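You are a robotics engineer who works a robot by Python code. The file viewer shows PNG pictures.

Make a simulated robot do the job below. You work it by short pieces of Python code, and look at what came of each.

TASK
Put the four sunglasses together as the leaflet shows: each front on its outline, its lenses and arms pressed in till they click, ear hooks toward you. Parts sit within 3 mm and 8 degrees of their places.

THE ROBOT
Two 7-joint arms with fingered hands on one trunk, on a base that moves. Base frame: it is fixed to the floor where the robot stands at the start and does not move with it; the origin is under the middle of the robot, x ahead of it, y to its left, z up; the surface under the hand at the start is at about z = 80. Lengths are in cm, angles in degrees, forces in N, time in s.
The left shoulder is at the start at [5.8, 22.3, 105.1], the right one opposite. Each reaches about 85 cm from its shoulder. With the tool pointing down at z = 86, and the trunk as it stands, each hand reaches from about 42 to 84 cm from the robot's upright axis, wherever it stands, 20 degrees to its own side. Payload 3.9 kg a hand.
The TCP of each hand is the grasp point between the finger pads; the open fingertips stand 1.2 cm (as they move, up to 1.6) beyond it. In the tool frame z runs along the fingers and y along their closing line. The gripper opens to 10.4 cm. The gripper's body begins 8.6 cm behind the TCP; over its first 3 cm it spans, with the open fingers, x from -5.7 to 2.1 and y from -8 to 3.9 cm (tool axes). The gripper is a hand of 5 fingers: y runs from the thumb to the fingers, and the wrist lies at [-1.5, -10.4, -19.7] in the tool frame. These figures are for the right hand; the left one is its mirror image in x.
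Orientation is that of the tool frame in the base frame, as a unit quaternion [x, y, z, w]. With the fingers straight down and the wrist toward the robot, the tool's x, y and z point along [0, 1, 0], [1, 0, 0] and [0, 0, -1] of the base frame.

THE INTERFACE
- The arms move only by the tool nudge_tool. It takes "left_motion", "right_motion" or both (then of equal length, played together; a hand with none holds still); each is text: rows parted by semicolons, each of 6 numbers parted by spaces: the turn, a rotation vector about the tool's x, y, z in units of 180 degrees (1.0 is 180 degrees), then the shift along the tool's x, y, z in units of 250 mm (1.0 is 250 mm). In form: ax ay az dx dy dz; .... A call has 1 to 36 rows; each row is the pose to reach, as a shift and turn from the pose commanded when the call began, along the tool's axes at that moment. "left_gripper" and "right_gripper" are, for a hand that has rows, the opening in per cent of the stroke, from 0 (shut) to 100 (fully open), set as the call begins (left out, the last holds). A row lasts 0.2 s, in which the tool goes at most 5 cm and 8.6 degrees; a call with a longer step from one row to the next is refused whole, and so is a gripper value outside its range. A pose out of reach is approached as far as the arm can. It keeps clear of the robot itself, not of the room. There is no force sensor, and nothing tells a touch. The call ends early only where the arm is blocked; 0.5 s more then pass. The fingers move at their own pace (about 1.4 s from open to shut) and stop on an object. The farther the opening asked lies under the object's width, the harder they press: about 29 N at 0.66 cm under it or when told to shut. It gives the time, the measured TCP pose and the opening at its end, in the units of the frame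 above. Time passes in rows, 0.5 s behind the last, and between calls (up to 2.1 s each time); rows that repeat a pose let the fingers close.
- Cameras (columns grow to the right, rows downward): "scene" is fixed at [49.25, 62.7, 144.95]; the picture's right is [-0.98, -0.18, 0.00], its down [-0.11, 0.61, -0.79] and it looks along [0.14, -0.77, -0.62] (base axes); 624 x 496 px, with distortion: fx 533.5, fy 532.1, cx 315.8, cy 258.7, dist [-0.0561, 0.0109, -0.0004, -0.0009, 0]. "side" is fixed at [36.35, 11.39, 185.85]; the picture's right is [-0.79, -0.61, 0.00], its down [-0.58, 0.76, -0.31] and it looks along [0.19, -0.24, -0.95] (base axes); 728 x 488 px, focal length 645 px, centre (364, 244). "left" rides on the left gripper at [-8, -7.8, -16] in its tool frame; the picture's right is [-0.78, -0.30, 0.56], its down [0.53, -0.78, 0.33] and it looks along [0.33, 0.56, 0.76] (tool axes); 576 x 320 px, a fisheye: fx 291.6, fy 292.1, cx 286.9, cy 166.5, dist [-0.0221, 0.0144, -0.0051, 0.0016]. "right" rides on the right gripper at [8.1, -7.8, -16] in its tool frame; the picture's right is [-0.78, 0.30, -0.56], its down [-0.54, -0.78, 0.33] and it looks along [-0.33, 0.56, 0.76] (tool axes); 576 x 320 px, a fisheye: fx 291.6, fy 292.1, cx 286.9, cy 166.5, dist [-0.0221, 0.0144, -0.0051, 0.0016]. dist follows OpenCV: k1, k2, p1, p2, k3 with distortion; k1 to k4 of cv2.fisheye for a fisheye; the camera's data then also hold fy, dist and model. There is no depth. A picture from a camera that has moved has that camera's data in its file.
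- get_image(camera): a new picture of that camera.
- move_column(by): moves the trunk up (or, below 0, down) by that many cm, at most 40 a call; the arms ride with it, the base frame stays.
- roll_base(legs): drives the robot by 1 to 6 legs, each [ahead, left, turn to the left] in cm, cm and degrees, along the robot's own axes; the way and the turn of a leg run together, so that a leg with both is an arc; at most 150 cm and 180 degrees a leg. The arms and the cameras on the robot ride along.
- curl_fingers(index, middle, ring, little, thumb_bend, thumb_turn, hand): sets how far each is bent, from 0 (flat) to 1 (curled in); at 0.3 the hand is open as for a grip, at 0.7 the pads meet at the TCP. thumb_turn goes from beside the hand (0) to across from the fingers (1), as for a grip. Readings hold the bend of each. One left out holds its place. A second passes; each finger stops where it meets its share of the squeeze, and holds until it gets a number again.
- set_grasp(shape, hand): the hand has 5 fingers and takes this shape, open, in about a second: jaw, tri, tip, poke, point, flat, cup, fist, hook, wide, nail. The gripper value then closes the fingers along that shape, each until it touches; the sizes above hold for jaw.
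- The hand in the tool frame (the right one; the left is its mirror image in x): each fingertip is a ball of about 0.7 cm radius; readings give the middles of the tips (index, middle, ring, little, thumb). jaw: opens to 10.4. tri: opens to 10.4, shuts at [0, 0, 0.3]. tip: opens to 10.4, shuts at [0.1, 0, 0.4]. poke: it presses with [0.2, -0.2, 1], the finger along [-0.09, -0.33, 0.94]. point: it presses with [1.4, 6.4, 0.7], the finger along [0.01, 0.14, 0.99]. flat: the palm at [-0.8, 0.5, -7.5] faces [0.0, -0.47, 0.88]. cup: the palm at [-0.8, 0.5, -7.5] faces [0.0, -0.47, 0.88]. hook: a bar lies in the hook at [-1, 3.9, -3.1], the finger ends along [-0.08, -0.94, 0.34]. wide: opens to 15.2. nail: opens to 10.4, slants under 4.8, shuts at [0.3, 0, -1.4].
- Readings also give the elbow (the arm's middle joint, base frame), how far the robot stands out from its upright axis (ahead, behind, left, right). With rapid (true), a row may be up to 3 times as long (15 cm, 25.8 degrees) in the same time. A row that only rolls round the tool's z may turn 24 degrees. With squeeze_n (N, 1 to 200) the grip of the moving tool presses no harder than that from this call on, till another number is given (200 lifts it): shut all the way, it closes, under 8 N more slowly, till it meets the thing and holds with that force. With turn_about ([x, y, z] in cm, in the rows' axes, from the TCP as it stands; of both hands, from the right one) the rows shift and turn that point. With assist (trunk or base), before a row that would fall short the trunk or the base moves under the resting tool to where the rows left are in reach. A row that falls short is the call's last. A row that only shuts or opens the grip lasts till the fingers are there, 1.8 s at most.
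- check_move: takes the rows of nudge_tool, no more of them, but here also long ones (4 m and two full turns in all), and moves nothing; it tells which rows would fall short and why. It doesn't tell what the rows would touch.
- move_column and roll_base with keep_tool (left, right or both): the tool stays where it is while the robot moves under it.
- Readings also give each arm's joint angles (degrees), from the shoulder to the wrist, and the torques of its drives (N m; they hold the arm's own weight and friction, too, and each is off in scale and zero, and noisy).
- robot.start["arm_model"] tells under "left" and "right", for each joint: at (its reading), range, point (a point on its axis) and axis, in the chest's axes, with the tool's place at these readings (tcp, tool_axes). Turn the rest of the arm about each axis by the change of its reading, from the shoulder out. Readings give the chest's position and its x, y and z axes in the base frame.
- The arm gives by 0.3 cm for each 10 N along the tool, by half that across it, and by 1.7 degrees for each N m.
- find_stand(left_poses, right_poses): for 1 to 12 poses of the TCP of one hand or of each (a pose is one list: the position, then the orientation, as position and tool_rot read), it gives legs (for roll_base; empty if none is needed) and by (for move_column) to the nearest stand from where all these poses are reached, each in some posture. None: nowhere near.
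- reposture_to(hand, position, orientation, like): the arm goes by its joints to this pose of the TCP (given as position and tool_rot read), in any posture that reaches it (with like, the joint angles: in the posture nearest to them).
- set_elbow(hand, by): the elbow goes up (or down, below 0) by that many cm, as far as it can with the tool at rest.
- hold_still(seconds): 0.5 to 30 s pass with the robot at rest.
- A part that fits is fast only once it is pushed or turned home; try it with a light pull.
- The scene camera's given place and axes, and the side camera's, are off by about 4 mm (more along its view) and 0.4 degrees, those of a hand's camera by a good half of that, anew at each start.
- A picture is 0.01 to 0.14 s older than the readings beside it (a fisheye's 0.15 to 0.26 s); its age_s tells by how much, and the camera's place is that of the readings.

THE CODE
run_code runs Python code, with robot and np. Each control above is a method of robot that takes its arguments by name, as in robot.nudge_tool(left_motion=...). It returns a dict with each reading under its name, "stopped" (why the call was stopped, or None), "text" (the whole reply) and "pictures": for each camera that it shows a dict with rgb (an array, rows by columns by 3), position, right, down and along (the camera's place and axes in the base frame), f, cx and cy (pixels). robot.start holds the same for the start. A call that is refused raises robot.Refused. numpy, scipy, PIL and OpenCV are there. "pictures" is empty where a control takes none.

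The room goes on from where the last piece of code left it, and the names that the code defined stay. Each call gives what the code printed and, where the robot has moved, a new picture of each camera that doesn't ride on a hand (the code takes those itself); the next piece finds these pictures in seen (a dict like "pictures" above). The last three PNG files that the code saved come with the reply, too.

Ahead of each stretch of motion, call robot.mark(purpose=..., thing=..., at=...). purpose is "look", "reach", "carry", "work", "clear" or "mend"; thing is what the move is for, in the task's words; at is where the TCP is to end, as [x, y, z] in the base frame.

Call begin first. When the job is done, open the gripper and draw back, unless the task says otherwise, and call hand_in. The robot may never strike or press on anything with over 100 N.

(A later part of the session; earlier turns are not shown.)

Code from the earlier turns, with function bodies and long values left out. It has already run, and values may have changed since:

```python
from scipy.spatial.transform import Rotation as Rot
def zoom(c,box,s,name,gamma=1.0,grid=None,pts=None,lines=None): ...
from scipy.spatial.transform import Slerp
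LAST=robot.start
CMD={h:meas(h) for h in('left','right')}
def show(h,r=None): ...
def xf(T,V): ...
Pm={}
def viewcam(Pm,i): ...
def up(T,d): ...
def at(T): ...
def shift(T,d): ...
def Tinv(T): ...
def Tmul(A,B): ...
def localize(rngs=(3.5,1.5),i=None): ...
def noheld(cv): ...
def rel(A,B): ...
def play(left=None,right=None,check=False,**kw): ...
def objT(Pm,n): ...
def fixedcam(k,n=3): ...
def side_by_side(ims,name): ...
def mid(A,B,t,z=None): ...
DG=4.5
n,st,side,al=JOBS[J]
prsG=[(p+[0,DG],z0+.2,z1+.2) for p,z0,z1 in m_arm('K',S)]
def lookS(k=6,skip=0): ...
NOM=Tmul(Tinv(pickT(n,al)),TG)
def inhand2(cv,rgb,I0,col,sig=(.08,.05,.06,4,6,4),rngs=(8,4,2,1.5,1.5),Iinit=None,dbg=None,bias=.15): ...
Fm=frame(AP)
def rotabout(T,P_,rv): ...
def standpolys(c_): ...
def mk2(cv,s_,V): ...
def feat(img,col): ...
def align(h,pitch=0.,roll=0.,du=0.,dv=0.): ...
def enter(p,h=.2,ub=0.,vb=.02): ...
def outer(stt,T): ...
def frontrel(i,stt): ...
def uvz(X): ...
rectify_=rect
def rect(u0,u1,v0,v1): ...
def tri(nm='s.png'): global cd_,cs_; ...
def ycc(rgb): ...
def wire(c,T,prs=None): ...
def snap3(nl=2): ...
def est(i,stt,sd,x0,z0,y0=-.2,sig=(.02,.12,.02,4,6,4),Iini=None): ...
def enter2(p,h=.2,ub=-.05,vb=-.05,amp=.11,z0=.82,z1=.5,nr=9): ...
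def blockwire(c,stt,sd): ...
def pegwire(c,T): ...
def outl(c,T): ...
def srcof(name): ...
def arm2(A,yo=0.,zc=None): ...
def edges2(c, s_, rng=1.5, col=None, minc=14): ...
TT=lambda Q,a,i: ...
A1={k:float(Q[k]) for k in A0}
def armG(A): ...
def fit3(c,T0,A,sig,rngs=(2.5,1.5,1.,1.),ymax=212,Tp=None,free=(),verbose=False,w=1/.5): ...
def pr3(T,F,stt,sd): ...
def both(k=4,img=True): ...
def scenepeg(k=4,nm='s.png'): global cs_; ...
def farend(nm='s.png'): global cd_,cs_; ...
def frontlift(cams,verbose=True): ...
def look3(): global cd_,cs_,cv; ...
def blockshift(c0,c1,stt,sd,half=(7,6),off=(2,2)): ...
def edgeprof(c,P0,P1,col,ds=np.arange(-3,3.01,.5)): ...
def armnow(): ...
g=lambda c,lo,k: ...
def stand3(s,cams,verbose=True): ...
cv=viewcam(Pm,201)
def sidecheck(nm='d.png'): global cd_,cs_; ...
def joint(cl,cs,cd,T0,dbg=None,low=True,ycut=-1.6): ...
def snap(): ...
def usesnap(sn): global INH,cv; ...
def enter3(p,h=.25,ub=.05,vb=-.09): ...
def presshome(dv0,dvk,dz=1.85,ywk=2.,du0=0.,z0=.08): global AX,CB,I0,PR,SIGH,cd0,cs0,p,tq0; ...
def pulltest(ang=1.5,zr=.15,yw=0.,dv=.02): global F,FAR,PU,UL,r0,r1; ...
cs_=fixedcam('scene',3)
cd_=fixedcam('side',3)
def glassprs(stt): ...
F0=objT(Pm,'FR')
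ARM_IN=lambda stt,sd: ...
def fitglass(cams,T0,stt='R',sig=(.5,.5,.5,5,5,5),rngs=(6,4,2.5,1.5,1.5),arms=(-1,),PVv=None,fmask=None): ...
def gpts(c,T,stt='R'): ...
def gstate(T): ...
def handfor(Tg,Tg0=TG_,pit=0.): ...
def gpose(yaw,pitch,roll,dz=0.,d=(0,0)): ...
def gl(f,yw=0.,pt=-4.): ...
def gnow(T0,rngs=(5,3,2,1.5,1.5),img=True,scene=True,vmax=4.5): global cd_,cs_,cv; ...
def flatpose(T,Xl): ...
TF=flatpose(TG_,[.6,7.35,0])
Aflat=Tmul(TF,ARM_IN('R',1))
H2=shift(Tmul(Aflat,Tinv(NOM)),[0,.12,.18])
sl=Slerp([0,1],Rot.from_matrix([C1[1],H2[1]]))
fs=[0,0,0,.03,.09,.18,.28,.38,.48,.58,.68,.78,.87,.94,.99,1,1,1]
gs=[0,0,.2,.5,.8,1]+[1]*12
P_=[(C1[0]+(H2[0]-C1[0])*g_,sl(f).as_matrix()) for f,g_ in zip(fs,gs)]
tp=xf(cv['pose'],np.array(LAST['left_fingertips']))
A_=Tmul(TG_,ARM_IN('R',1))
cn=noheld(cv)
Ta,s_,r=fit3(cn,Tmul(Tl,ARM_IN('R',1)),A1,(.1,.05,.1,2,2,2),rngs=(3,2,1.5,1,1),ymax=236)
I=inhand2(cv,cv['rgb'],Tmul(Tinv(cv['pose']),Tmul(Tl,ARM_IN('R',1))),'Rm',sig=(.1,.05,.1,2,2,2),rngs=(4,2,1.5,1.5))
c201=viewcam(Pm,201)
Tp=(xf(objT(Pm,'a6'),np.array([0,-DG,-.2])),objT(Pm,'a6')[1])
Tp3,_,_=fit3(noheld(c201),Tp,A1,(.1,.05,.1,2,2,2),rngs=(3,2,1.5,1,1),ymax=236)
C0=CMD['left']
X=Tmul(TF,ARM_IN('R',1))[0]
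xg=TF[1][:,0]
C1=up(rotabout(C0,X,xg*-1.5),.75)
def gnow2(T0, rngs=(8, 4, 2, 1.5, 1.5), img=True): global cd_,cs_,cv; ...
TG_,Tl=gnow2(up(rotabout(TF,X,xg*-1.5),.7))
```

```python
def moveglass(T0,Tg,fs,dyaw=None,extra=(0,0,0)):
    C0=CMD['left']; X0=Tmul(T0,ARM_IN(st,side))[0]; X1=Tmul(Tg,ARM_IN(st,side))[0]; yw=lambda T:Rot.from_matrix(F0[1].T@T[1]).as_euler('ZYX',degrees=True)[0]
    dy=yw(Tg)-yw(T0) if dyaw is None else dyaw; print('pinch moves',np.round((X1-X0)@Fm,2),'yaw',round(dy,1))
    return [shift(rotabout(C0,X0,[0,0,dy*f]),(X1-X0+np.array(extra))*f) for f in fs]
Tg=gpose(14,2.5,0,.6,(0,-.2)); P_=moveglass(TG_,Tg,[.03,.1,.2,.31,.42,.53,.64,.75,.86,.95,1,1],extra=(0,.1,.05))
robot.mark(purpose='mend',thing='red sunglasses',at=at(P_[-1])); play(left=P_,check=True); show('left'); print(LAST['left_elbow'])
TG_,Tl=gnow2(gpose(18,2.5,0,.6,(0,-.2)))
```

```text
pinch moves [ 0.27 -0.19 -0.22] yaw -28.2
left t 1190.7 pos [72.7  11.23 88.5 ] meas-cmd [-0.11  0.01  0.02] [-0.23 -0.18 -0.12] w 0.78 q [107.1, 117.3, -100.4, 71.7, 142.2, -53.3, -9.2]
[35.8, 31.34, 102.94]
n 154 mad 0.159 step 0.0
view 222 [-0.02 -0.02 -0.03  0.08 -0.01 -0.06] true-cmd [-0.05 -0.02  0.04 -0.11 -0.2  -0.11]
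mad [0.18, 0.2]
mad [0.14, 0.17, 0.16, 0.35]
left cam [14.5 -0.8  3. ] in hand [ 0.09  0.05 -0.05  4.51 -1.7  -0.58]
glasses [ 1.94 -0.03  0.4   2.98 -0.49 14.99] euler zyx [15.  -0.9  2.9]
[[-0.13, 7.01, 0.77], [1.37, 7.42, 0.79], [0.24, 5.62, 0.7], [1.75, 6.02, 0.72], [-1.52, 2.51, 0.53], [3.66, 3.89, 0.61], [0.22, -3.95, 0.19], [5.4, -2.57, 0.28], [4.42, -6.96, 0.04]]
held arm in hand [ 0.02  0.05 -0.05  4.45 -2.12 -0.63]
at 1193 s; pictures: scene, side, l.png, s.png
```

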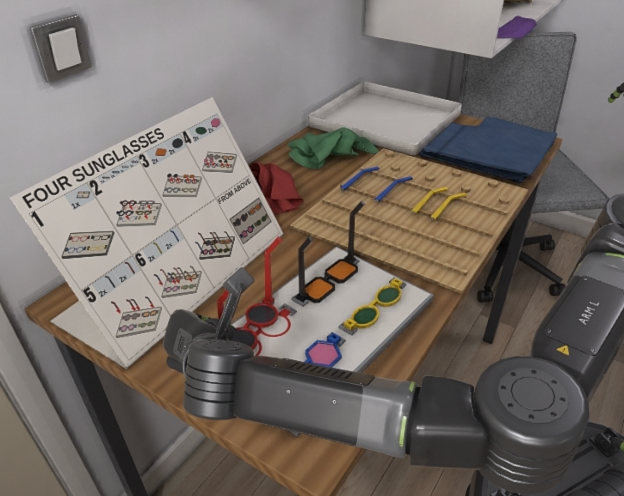

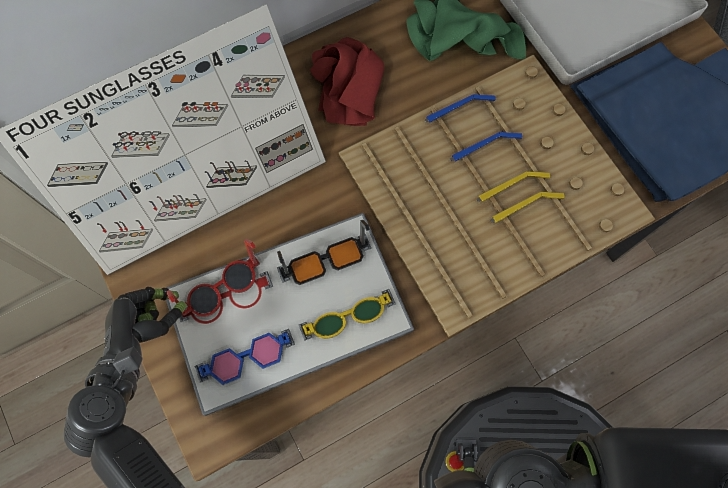

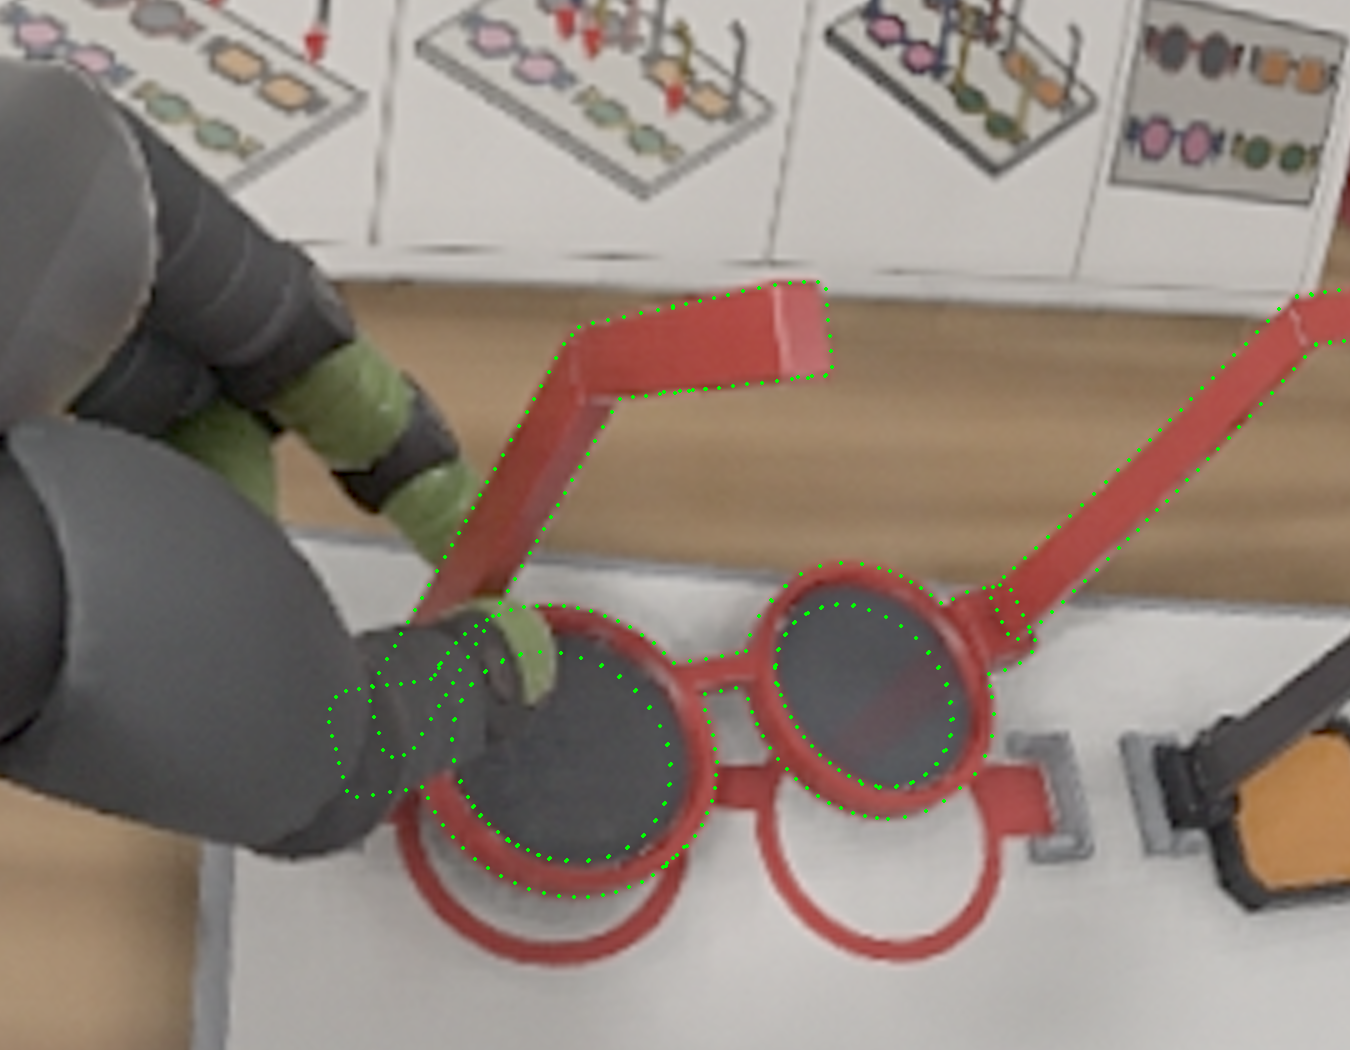

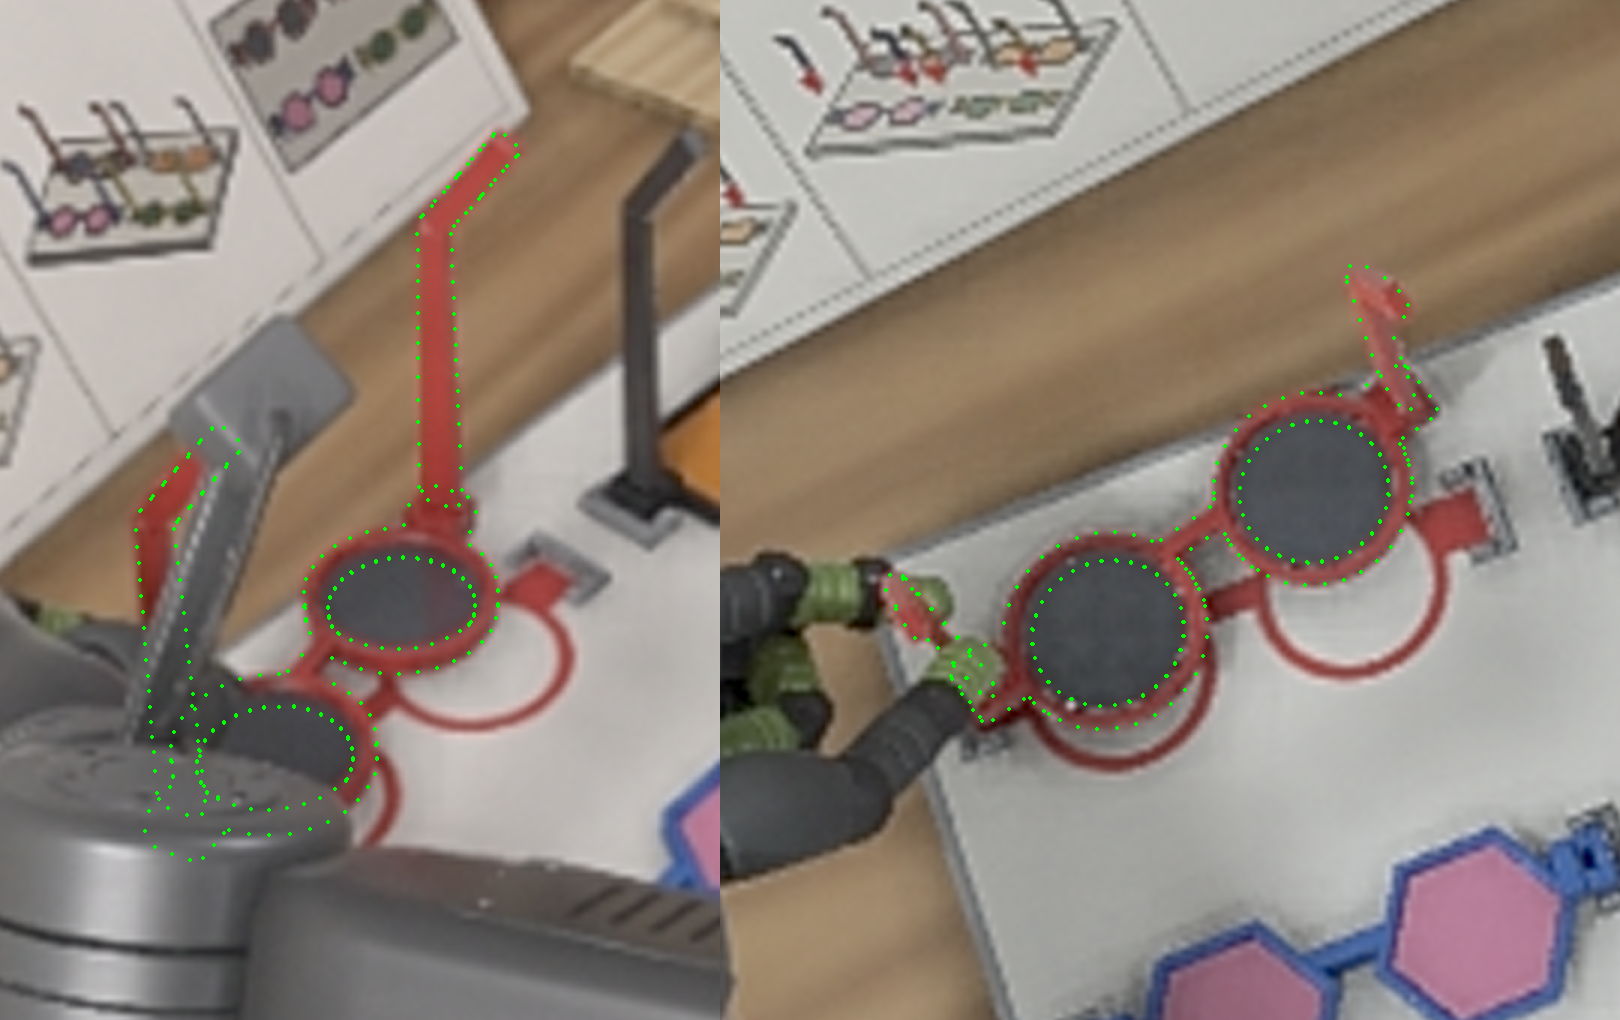

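```python
O_=objT(Pm,'OR'); print(rel(F0,O_))
side_by_side([rectify_(viewcam(Pm,i),(xf(O_,np.array([.6,-7.,0])),O_[1]),(-1.6,1.6),(-1.4,1.2),z,s=110) for i,z in((222,.35),(219,.35),(219,0.))]+[rectify_(cd_,(xf(O_,np.array([.6,-7.,0])),O_[1]),(-1.6,1.6),(-1.4,1.2),.35,s=110)],'l.png')
```

```text
[-0.01 -0.03  0.    0.    0.    0.41]
at 1193 s; pictures: l.png
```

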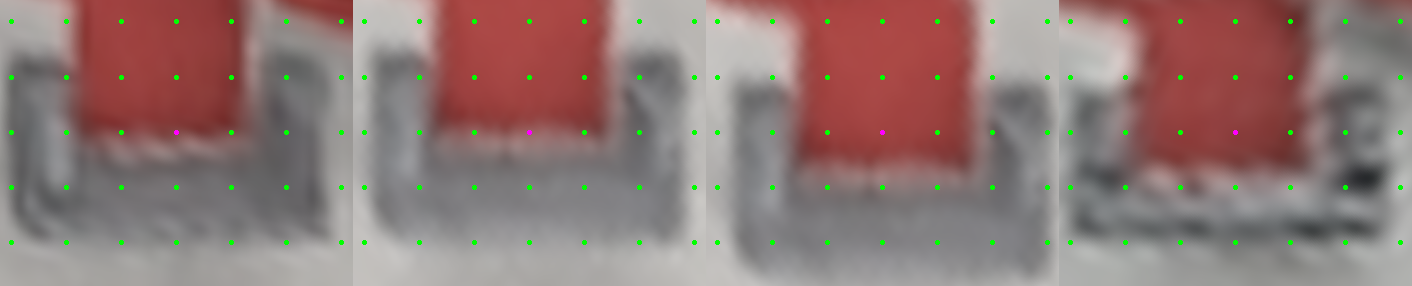

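```python
F0=objT(Pm,'OR')
T1=gpose(11,2.2,0,.5,(0,-.17)); T2=gpose(11,0,0,-.06,(0,-.15)); T3=gpose(10.5,-3.2,0,-.03,(0,-.02))
C0=CMD['left']; A_=lambda T:Tmul(T,ARM_IN(st,side))[0]; yw0=Rot.from_matrix(F0[1].T@TG_[1]).as_euler('ZYX',degrees=True)[0]
def hp(T,yw,pt=0.): return shift(rotabout(rotabout(C0,A_(TG_),[0,0,yw-yw0]),A_(TG_),T[1][:,0]*pt),A_(T)-A_(TG_))
H1,H2,H3=hp(T1,11,-.5),hp(T2,11,-2),hp(T3,10.5,-5); print([np.round((h[0]-C0[0])@Fm,2).tolist() for h in(H1,H2,H3)])
P_=[mid(C0,H1,.45),mid(C0,H1,.9),mid(H1,H2,.3),mid(H1,H2,.7),H2,H2,mid(H2,H3,.3),mid(H2,H3,.65),H3,H3]
robot.mark(purpose='mend',thing='red sunglasses',at=at(H3)); play(left=P_,check=True); show('left')
TG_,Tl=gnow2(T3)
```

```text
[[-0.01, 0.06, -0.26], [-0.06, 0.3, -0.81], [-0.12, 0.75, -0.8]]
left t 1196.5 pos [73.07 11.85 87.76] meas-cmd [-0.02 -0.08  0.08] [ 0.19 -0.07 -0.11] w 0.79 q [119.0, 114.0, -106.8, 60.4, 143.7, -65.0, -14.3]
n 266 mad 0.294 step 0.001
view 223 [ 0.01  0.   -0.06  0.09 -0.02 -0.02] true-cmd [-0.01 -0.02  0.01  0.3  -0.19 -0.13]
mad [0.18, 0.23]
mad [0.13, 0.14, 0.18, 0.25]
left cam [10.3  0.2 -4.7] in hand [ 0.06 -0.03 -0.08  1.44 -2.    0.22]
glasses [ 1.31 -0.11  0.58 -4.4  -0.22 10.45] euler zyx [10.4  0.2 -4.4]
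[[-0.19, 7.07, 0.02], [1.34, 7.35, 0.01], [0.07, 5.64, 0.13], [1.6, 5.93, 0.12], [-1.93, 2.69, 0.33], [3.34, 3.66, 0.31], [-0.71, -3.88, 0.84], [4.56, -2.91, 0.83], [3.24, -7.21, 1.14]]
held arm in hand [ 0.04 -0.05 -0.06  1.75 -2.1   0.22]
at 1199 s; pictures: scene, side, l.png, s.png
```

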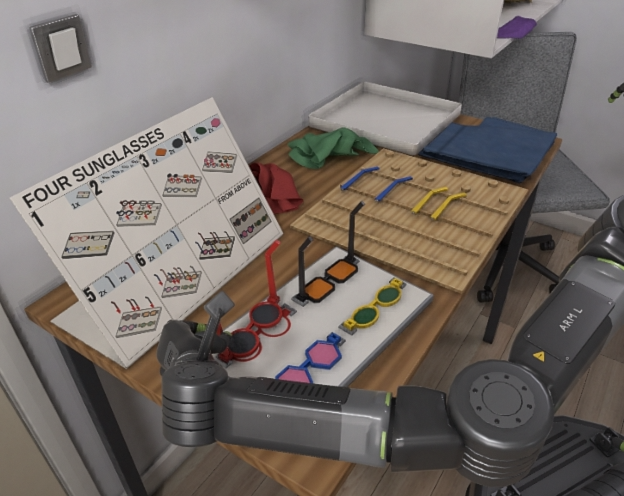

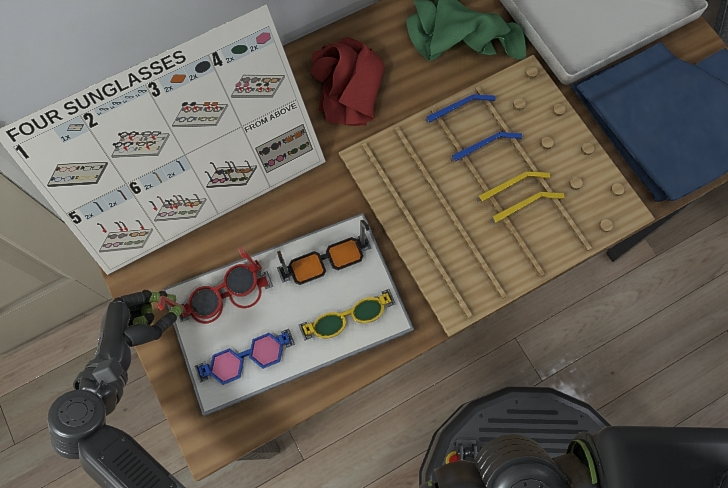

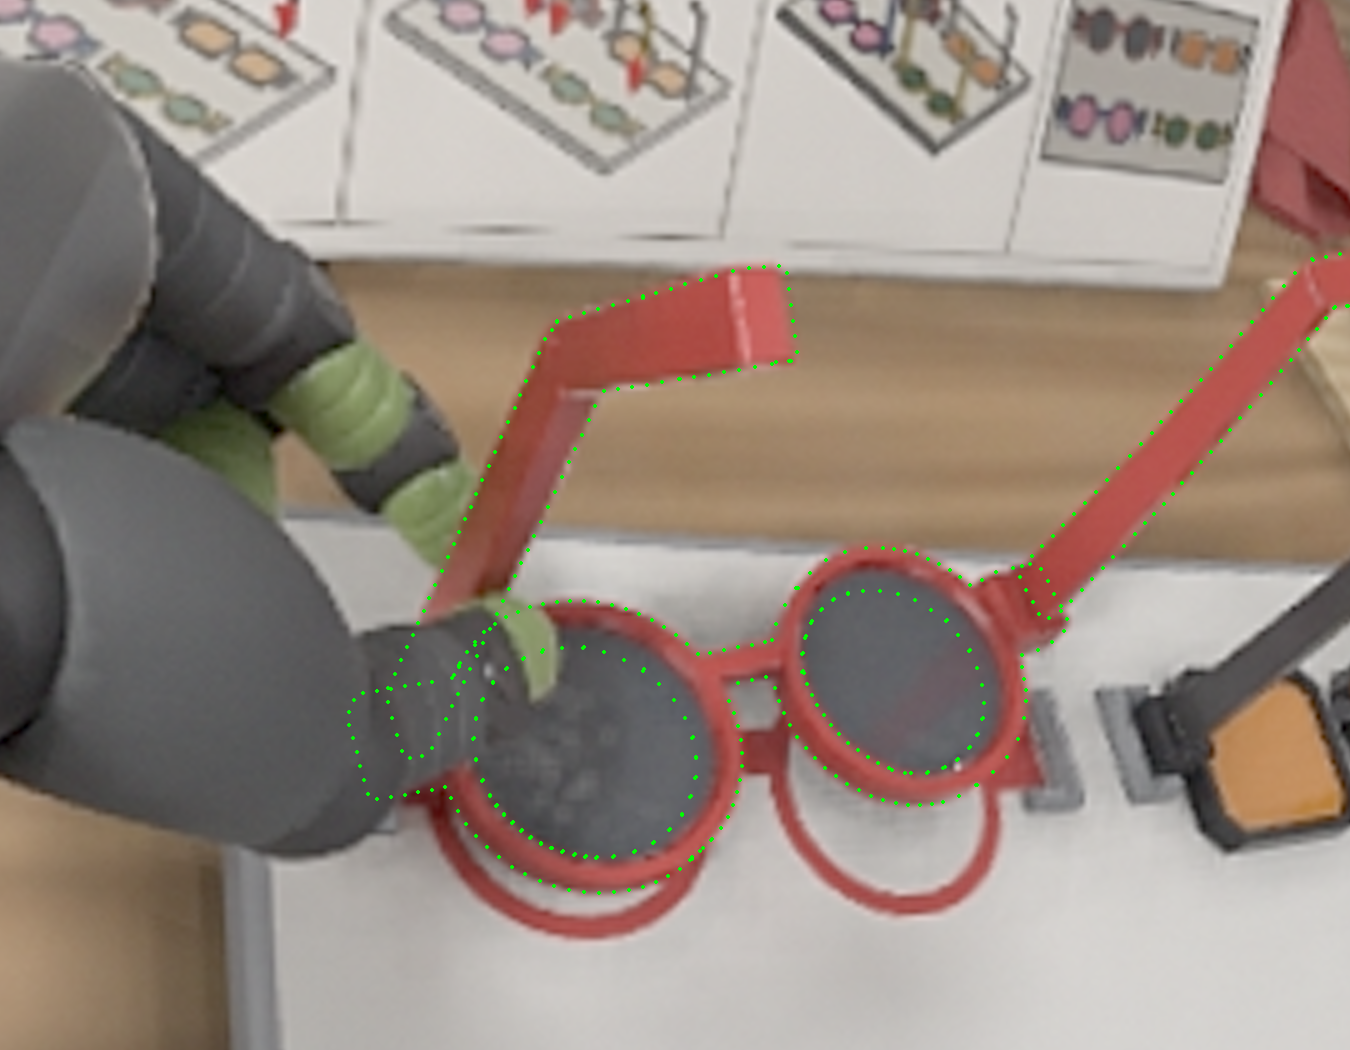

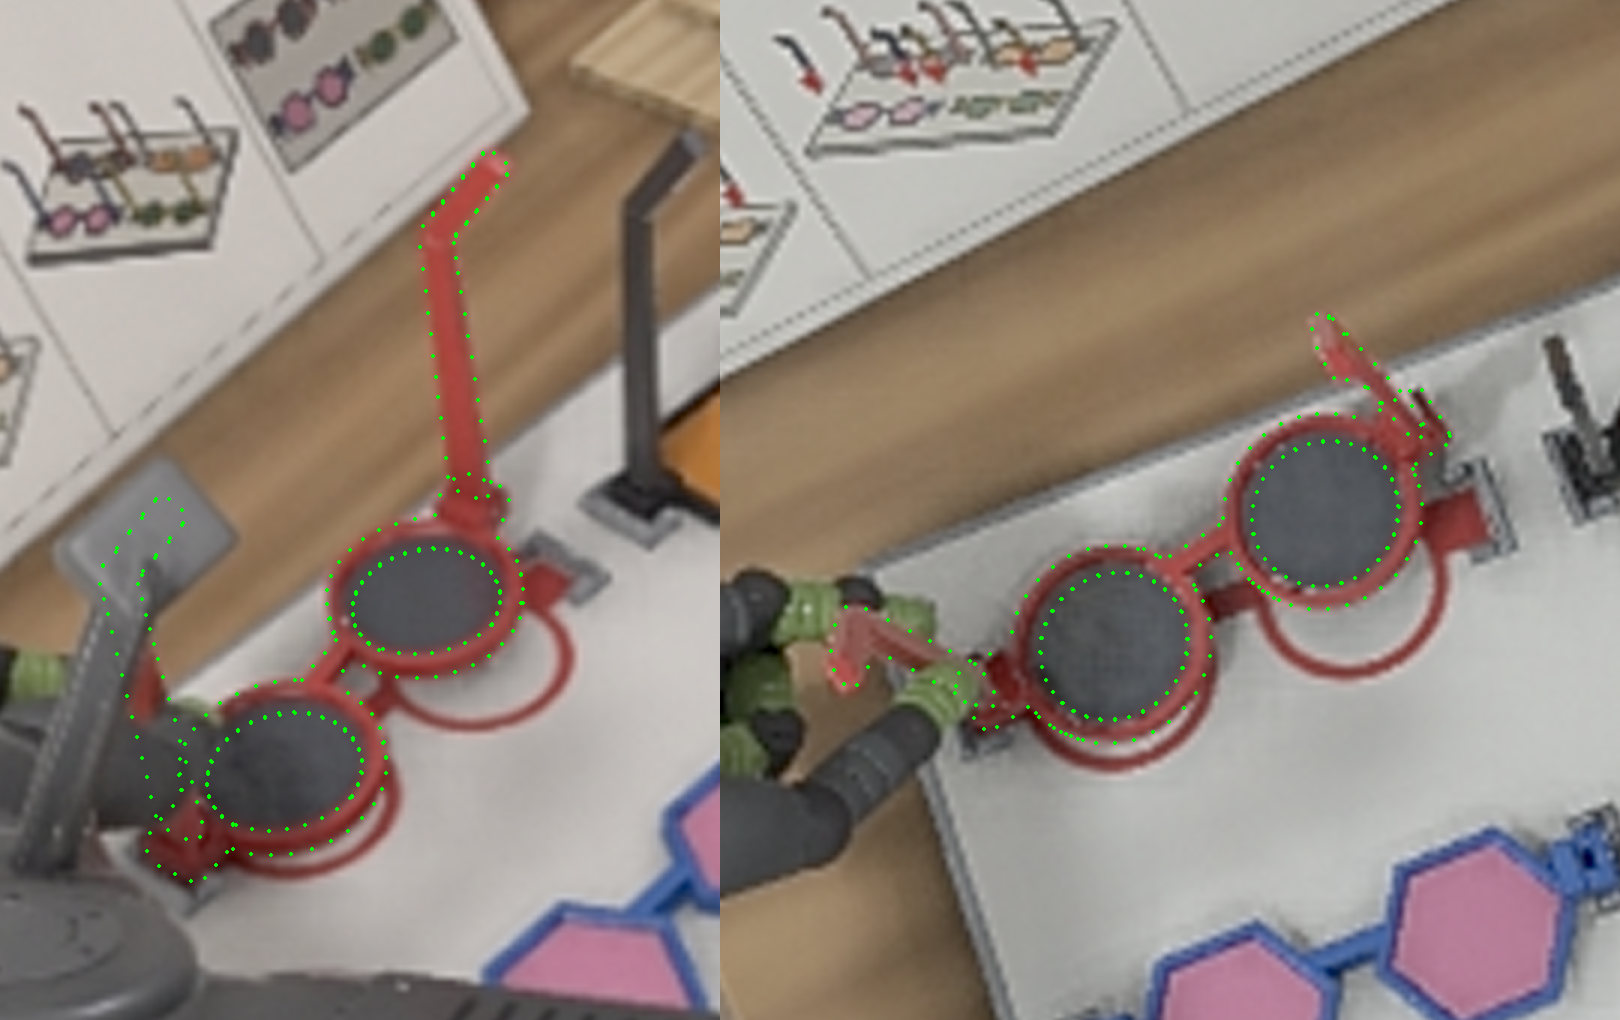

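```python
C0=CMD['left']; yw0=Rot.from_matrix(F0[1].T@TG_[1]).as_euler('ZYX',degrees=True)[0]
T4=gpose(0,-3.,0,.07,(0,.0)); H4=hp(T4,-.3,.5); print(np.round((H4[0]-C0[0])@Fm,2)); H4=shift(H4,Fm@np.array([0,.06,0]))
P_=[mid(C0,H4,f) for f in(.08,.25,.45,.65,.83,.95,1,1)]
robot.mark(purpose='mend',thing='red sunglasses',at=at(H4)); play(left=P_,check=True); show('left')
TG_,Tl=gnow2(T4)
```

```text
[ 0.03 -0.    0.03]
left t 1201.8 pos [73.09 11.84 87.66] meas-cmd [-0.06 -0.12 -0.05] [-0.18 -0.3  -0.12] w 0.62 q [128.3, 105.3, -115.8, 43.9, 146.0, -80.2, -24.2]
n 437 mad 0.241 step 0.001
view 224 [ 0.03 -0.09 -0.02 -0.02  0.01 -0.14] true-cmd [ 0.   -0.18 -0.06 -0.21 -0.28 -0.26]
mad [0.15, 0.25]
mad [0.28, 0.17, 0.16, 0.26]
left cam [ 0.1 -0.  -2.4] in hand [ 0.01  0.06 -0.07  3.63 -2.6   0.29]
glasses [ 0.    0.05  0.19 -2.05  0.26 -0.25] euler zyx [-0.3  0.3 -2.1]
[[-0.15, 7.4, -0.07], [1.41, 7.39, -0.08], [-0.15, 5.95, -0.02], [1.41, 5.94, -0.02], [-2.66, 3.41, 0.09], [2.7, 3.39, 0.06], [-2.69, -3.28, 0.32], [2.67, -3.31, 0.3], [0.57, -7.3, 0.45]]
held arm in hand [-0.    0.   -0.04  3.98 -2.29  0.61]
at 1204 s; pictures: scene, side, l.png, s.png
```

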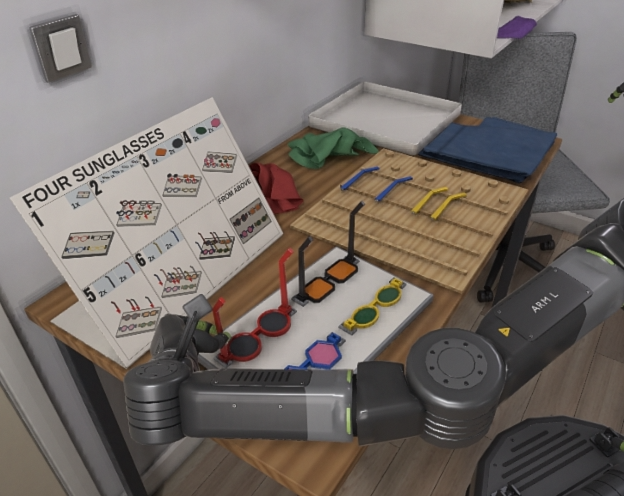

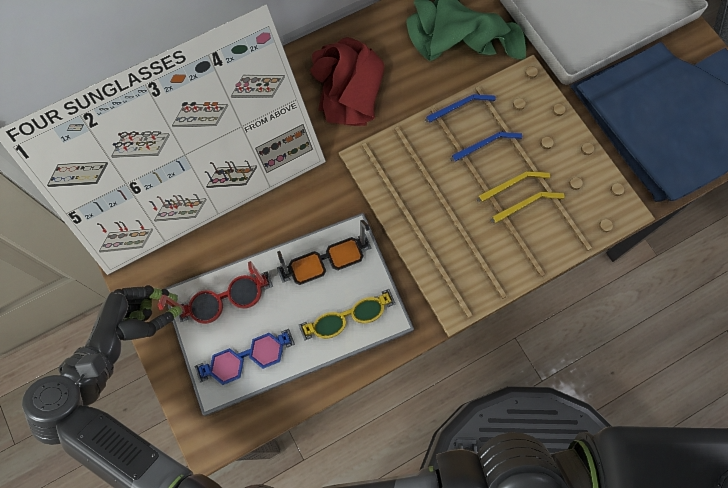

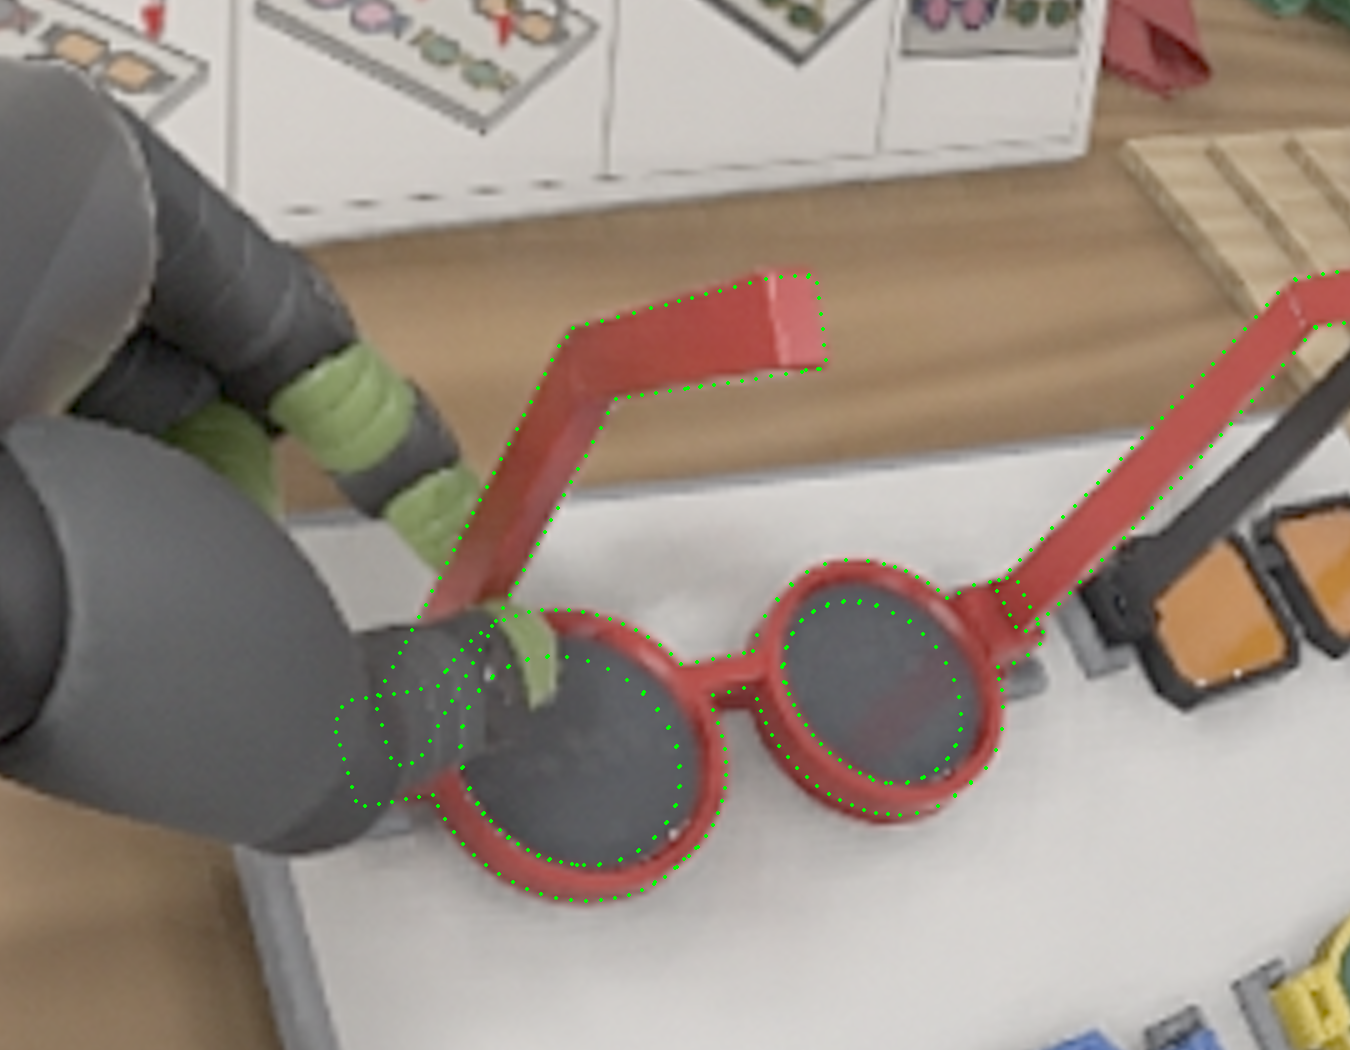

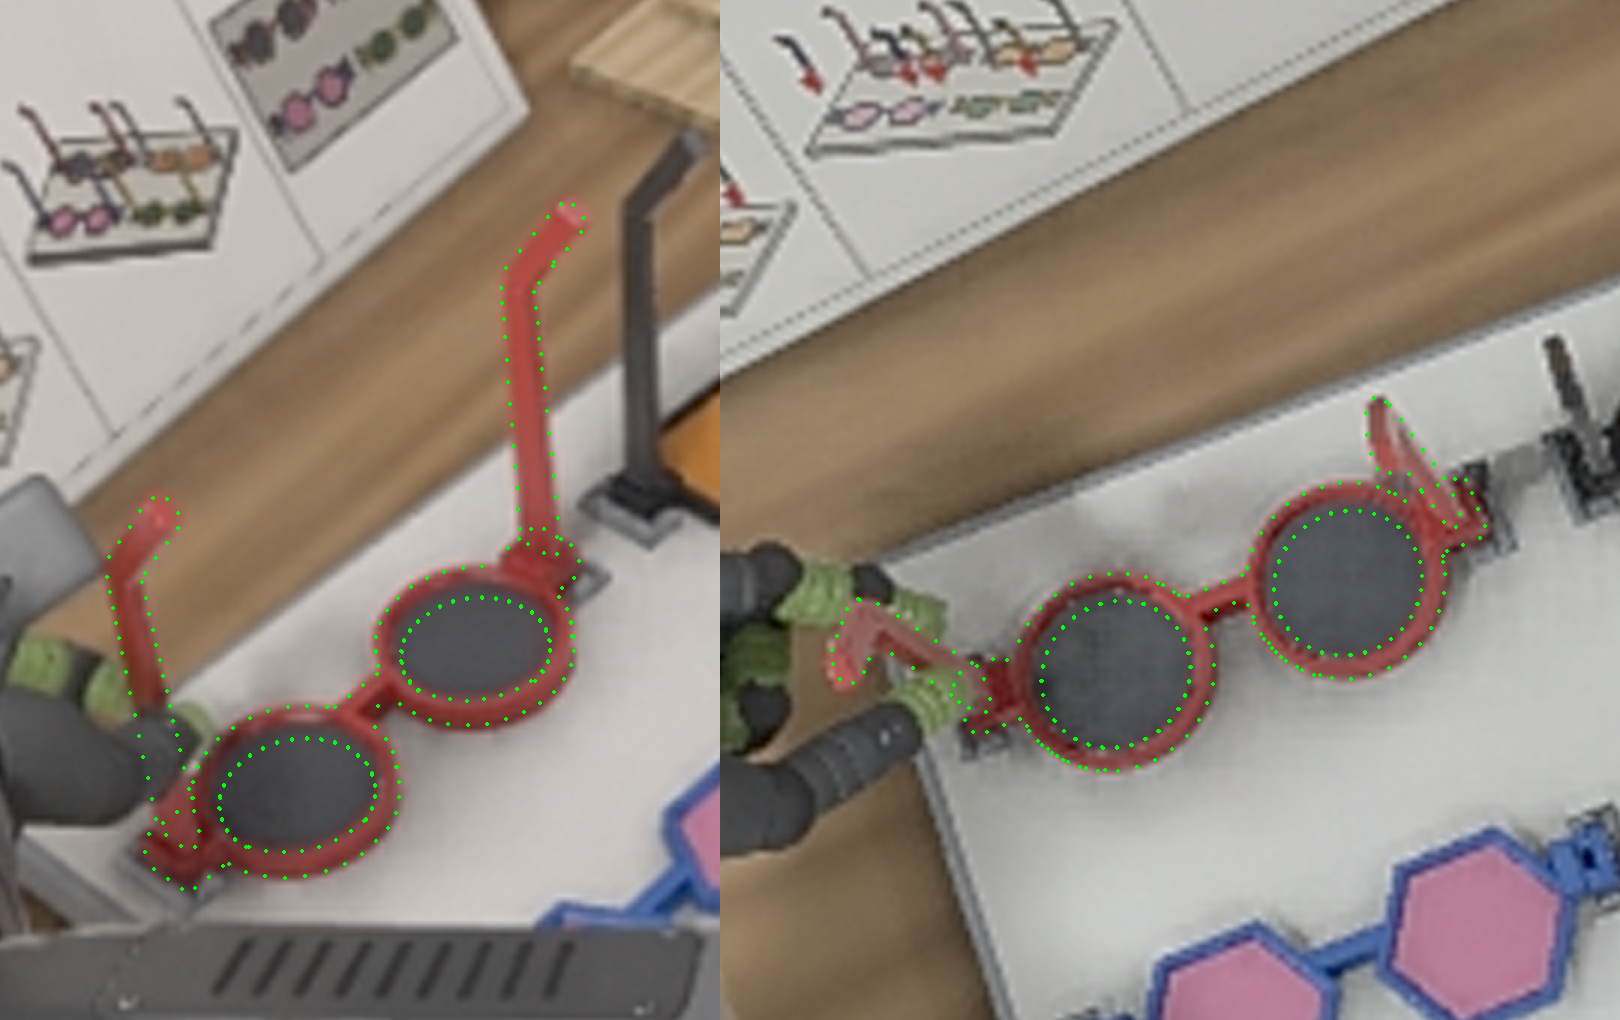

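```python
C0=CMD['left']; yw0=Rot.from_matrix(F0[1].T@TG_[1]).as_euler('ZYX',degrees=True)[0]
T5=gpose(0,0,0,-.06,(0,.02)); H5=hp(T5,yw0+.1,1.); print(np.round((H5[0]-C0[0])@Fm,2))
play(left=[mid(C0,H5,f) for f in(.3,.65,.95,1.)]+[H5]); show('left')
TG_,Tl=gnow2(F0,rngs=(4,2,1.5,1.5))
```

```text
[-0.06 -0.23  0.  ]
left t 1207.4 pos [72.99 11.62 87.72] meas-cmd [ 0.01 -0.17  0.01] [-0.04  0.03 -0.24] w 0.64 q [127.1, 106.0, -114.0, 46.0, 144.4, -79.2, -23.3]
n 450 mad 0.27 step 0.001
view 225 [ 0.02 -0.03 -0.09  0.01 -0.01 -0.16] true-cmd [ 0.04 -0.17 -0.07 -0.06 -0.05 -0.34]
mad [0.13, 0.24]
mad [0.14, 0.17, 0.15, 0.41]
left cam [-0.2  0.2 -0.3] in hand [ 0.07  0.06 -0.03  4.76 -2.28  0.25]
glasses [ 0.01  0.07 -0.   -0.29  0.22  0.05] euler zyx [ 0.   0.2 -0.3]
[[-0.18, 7.42, -0.04], [1.38, 7.43, -0.04], [-0.18, 5.97, -0.03], [1.38, 5.98, -0.04], [-2.68, 3.42, -0.01], [2.68, 3.43, -0.03], [-2.67, -3.28, 0.03], [2.69, -3.27, 0.01], [0.61, -7.28, 0.03]]
held arm in hand [-0.01 -0.03  0.01  4.73 -2.56  0.29]
at 1210 s; pictures: scene, side, l.png, s.png
```

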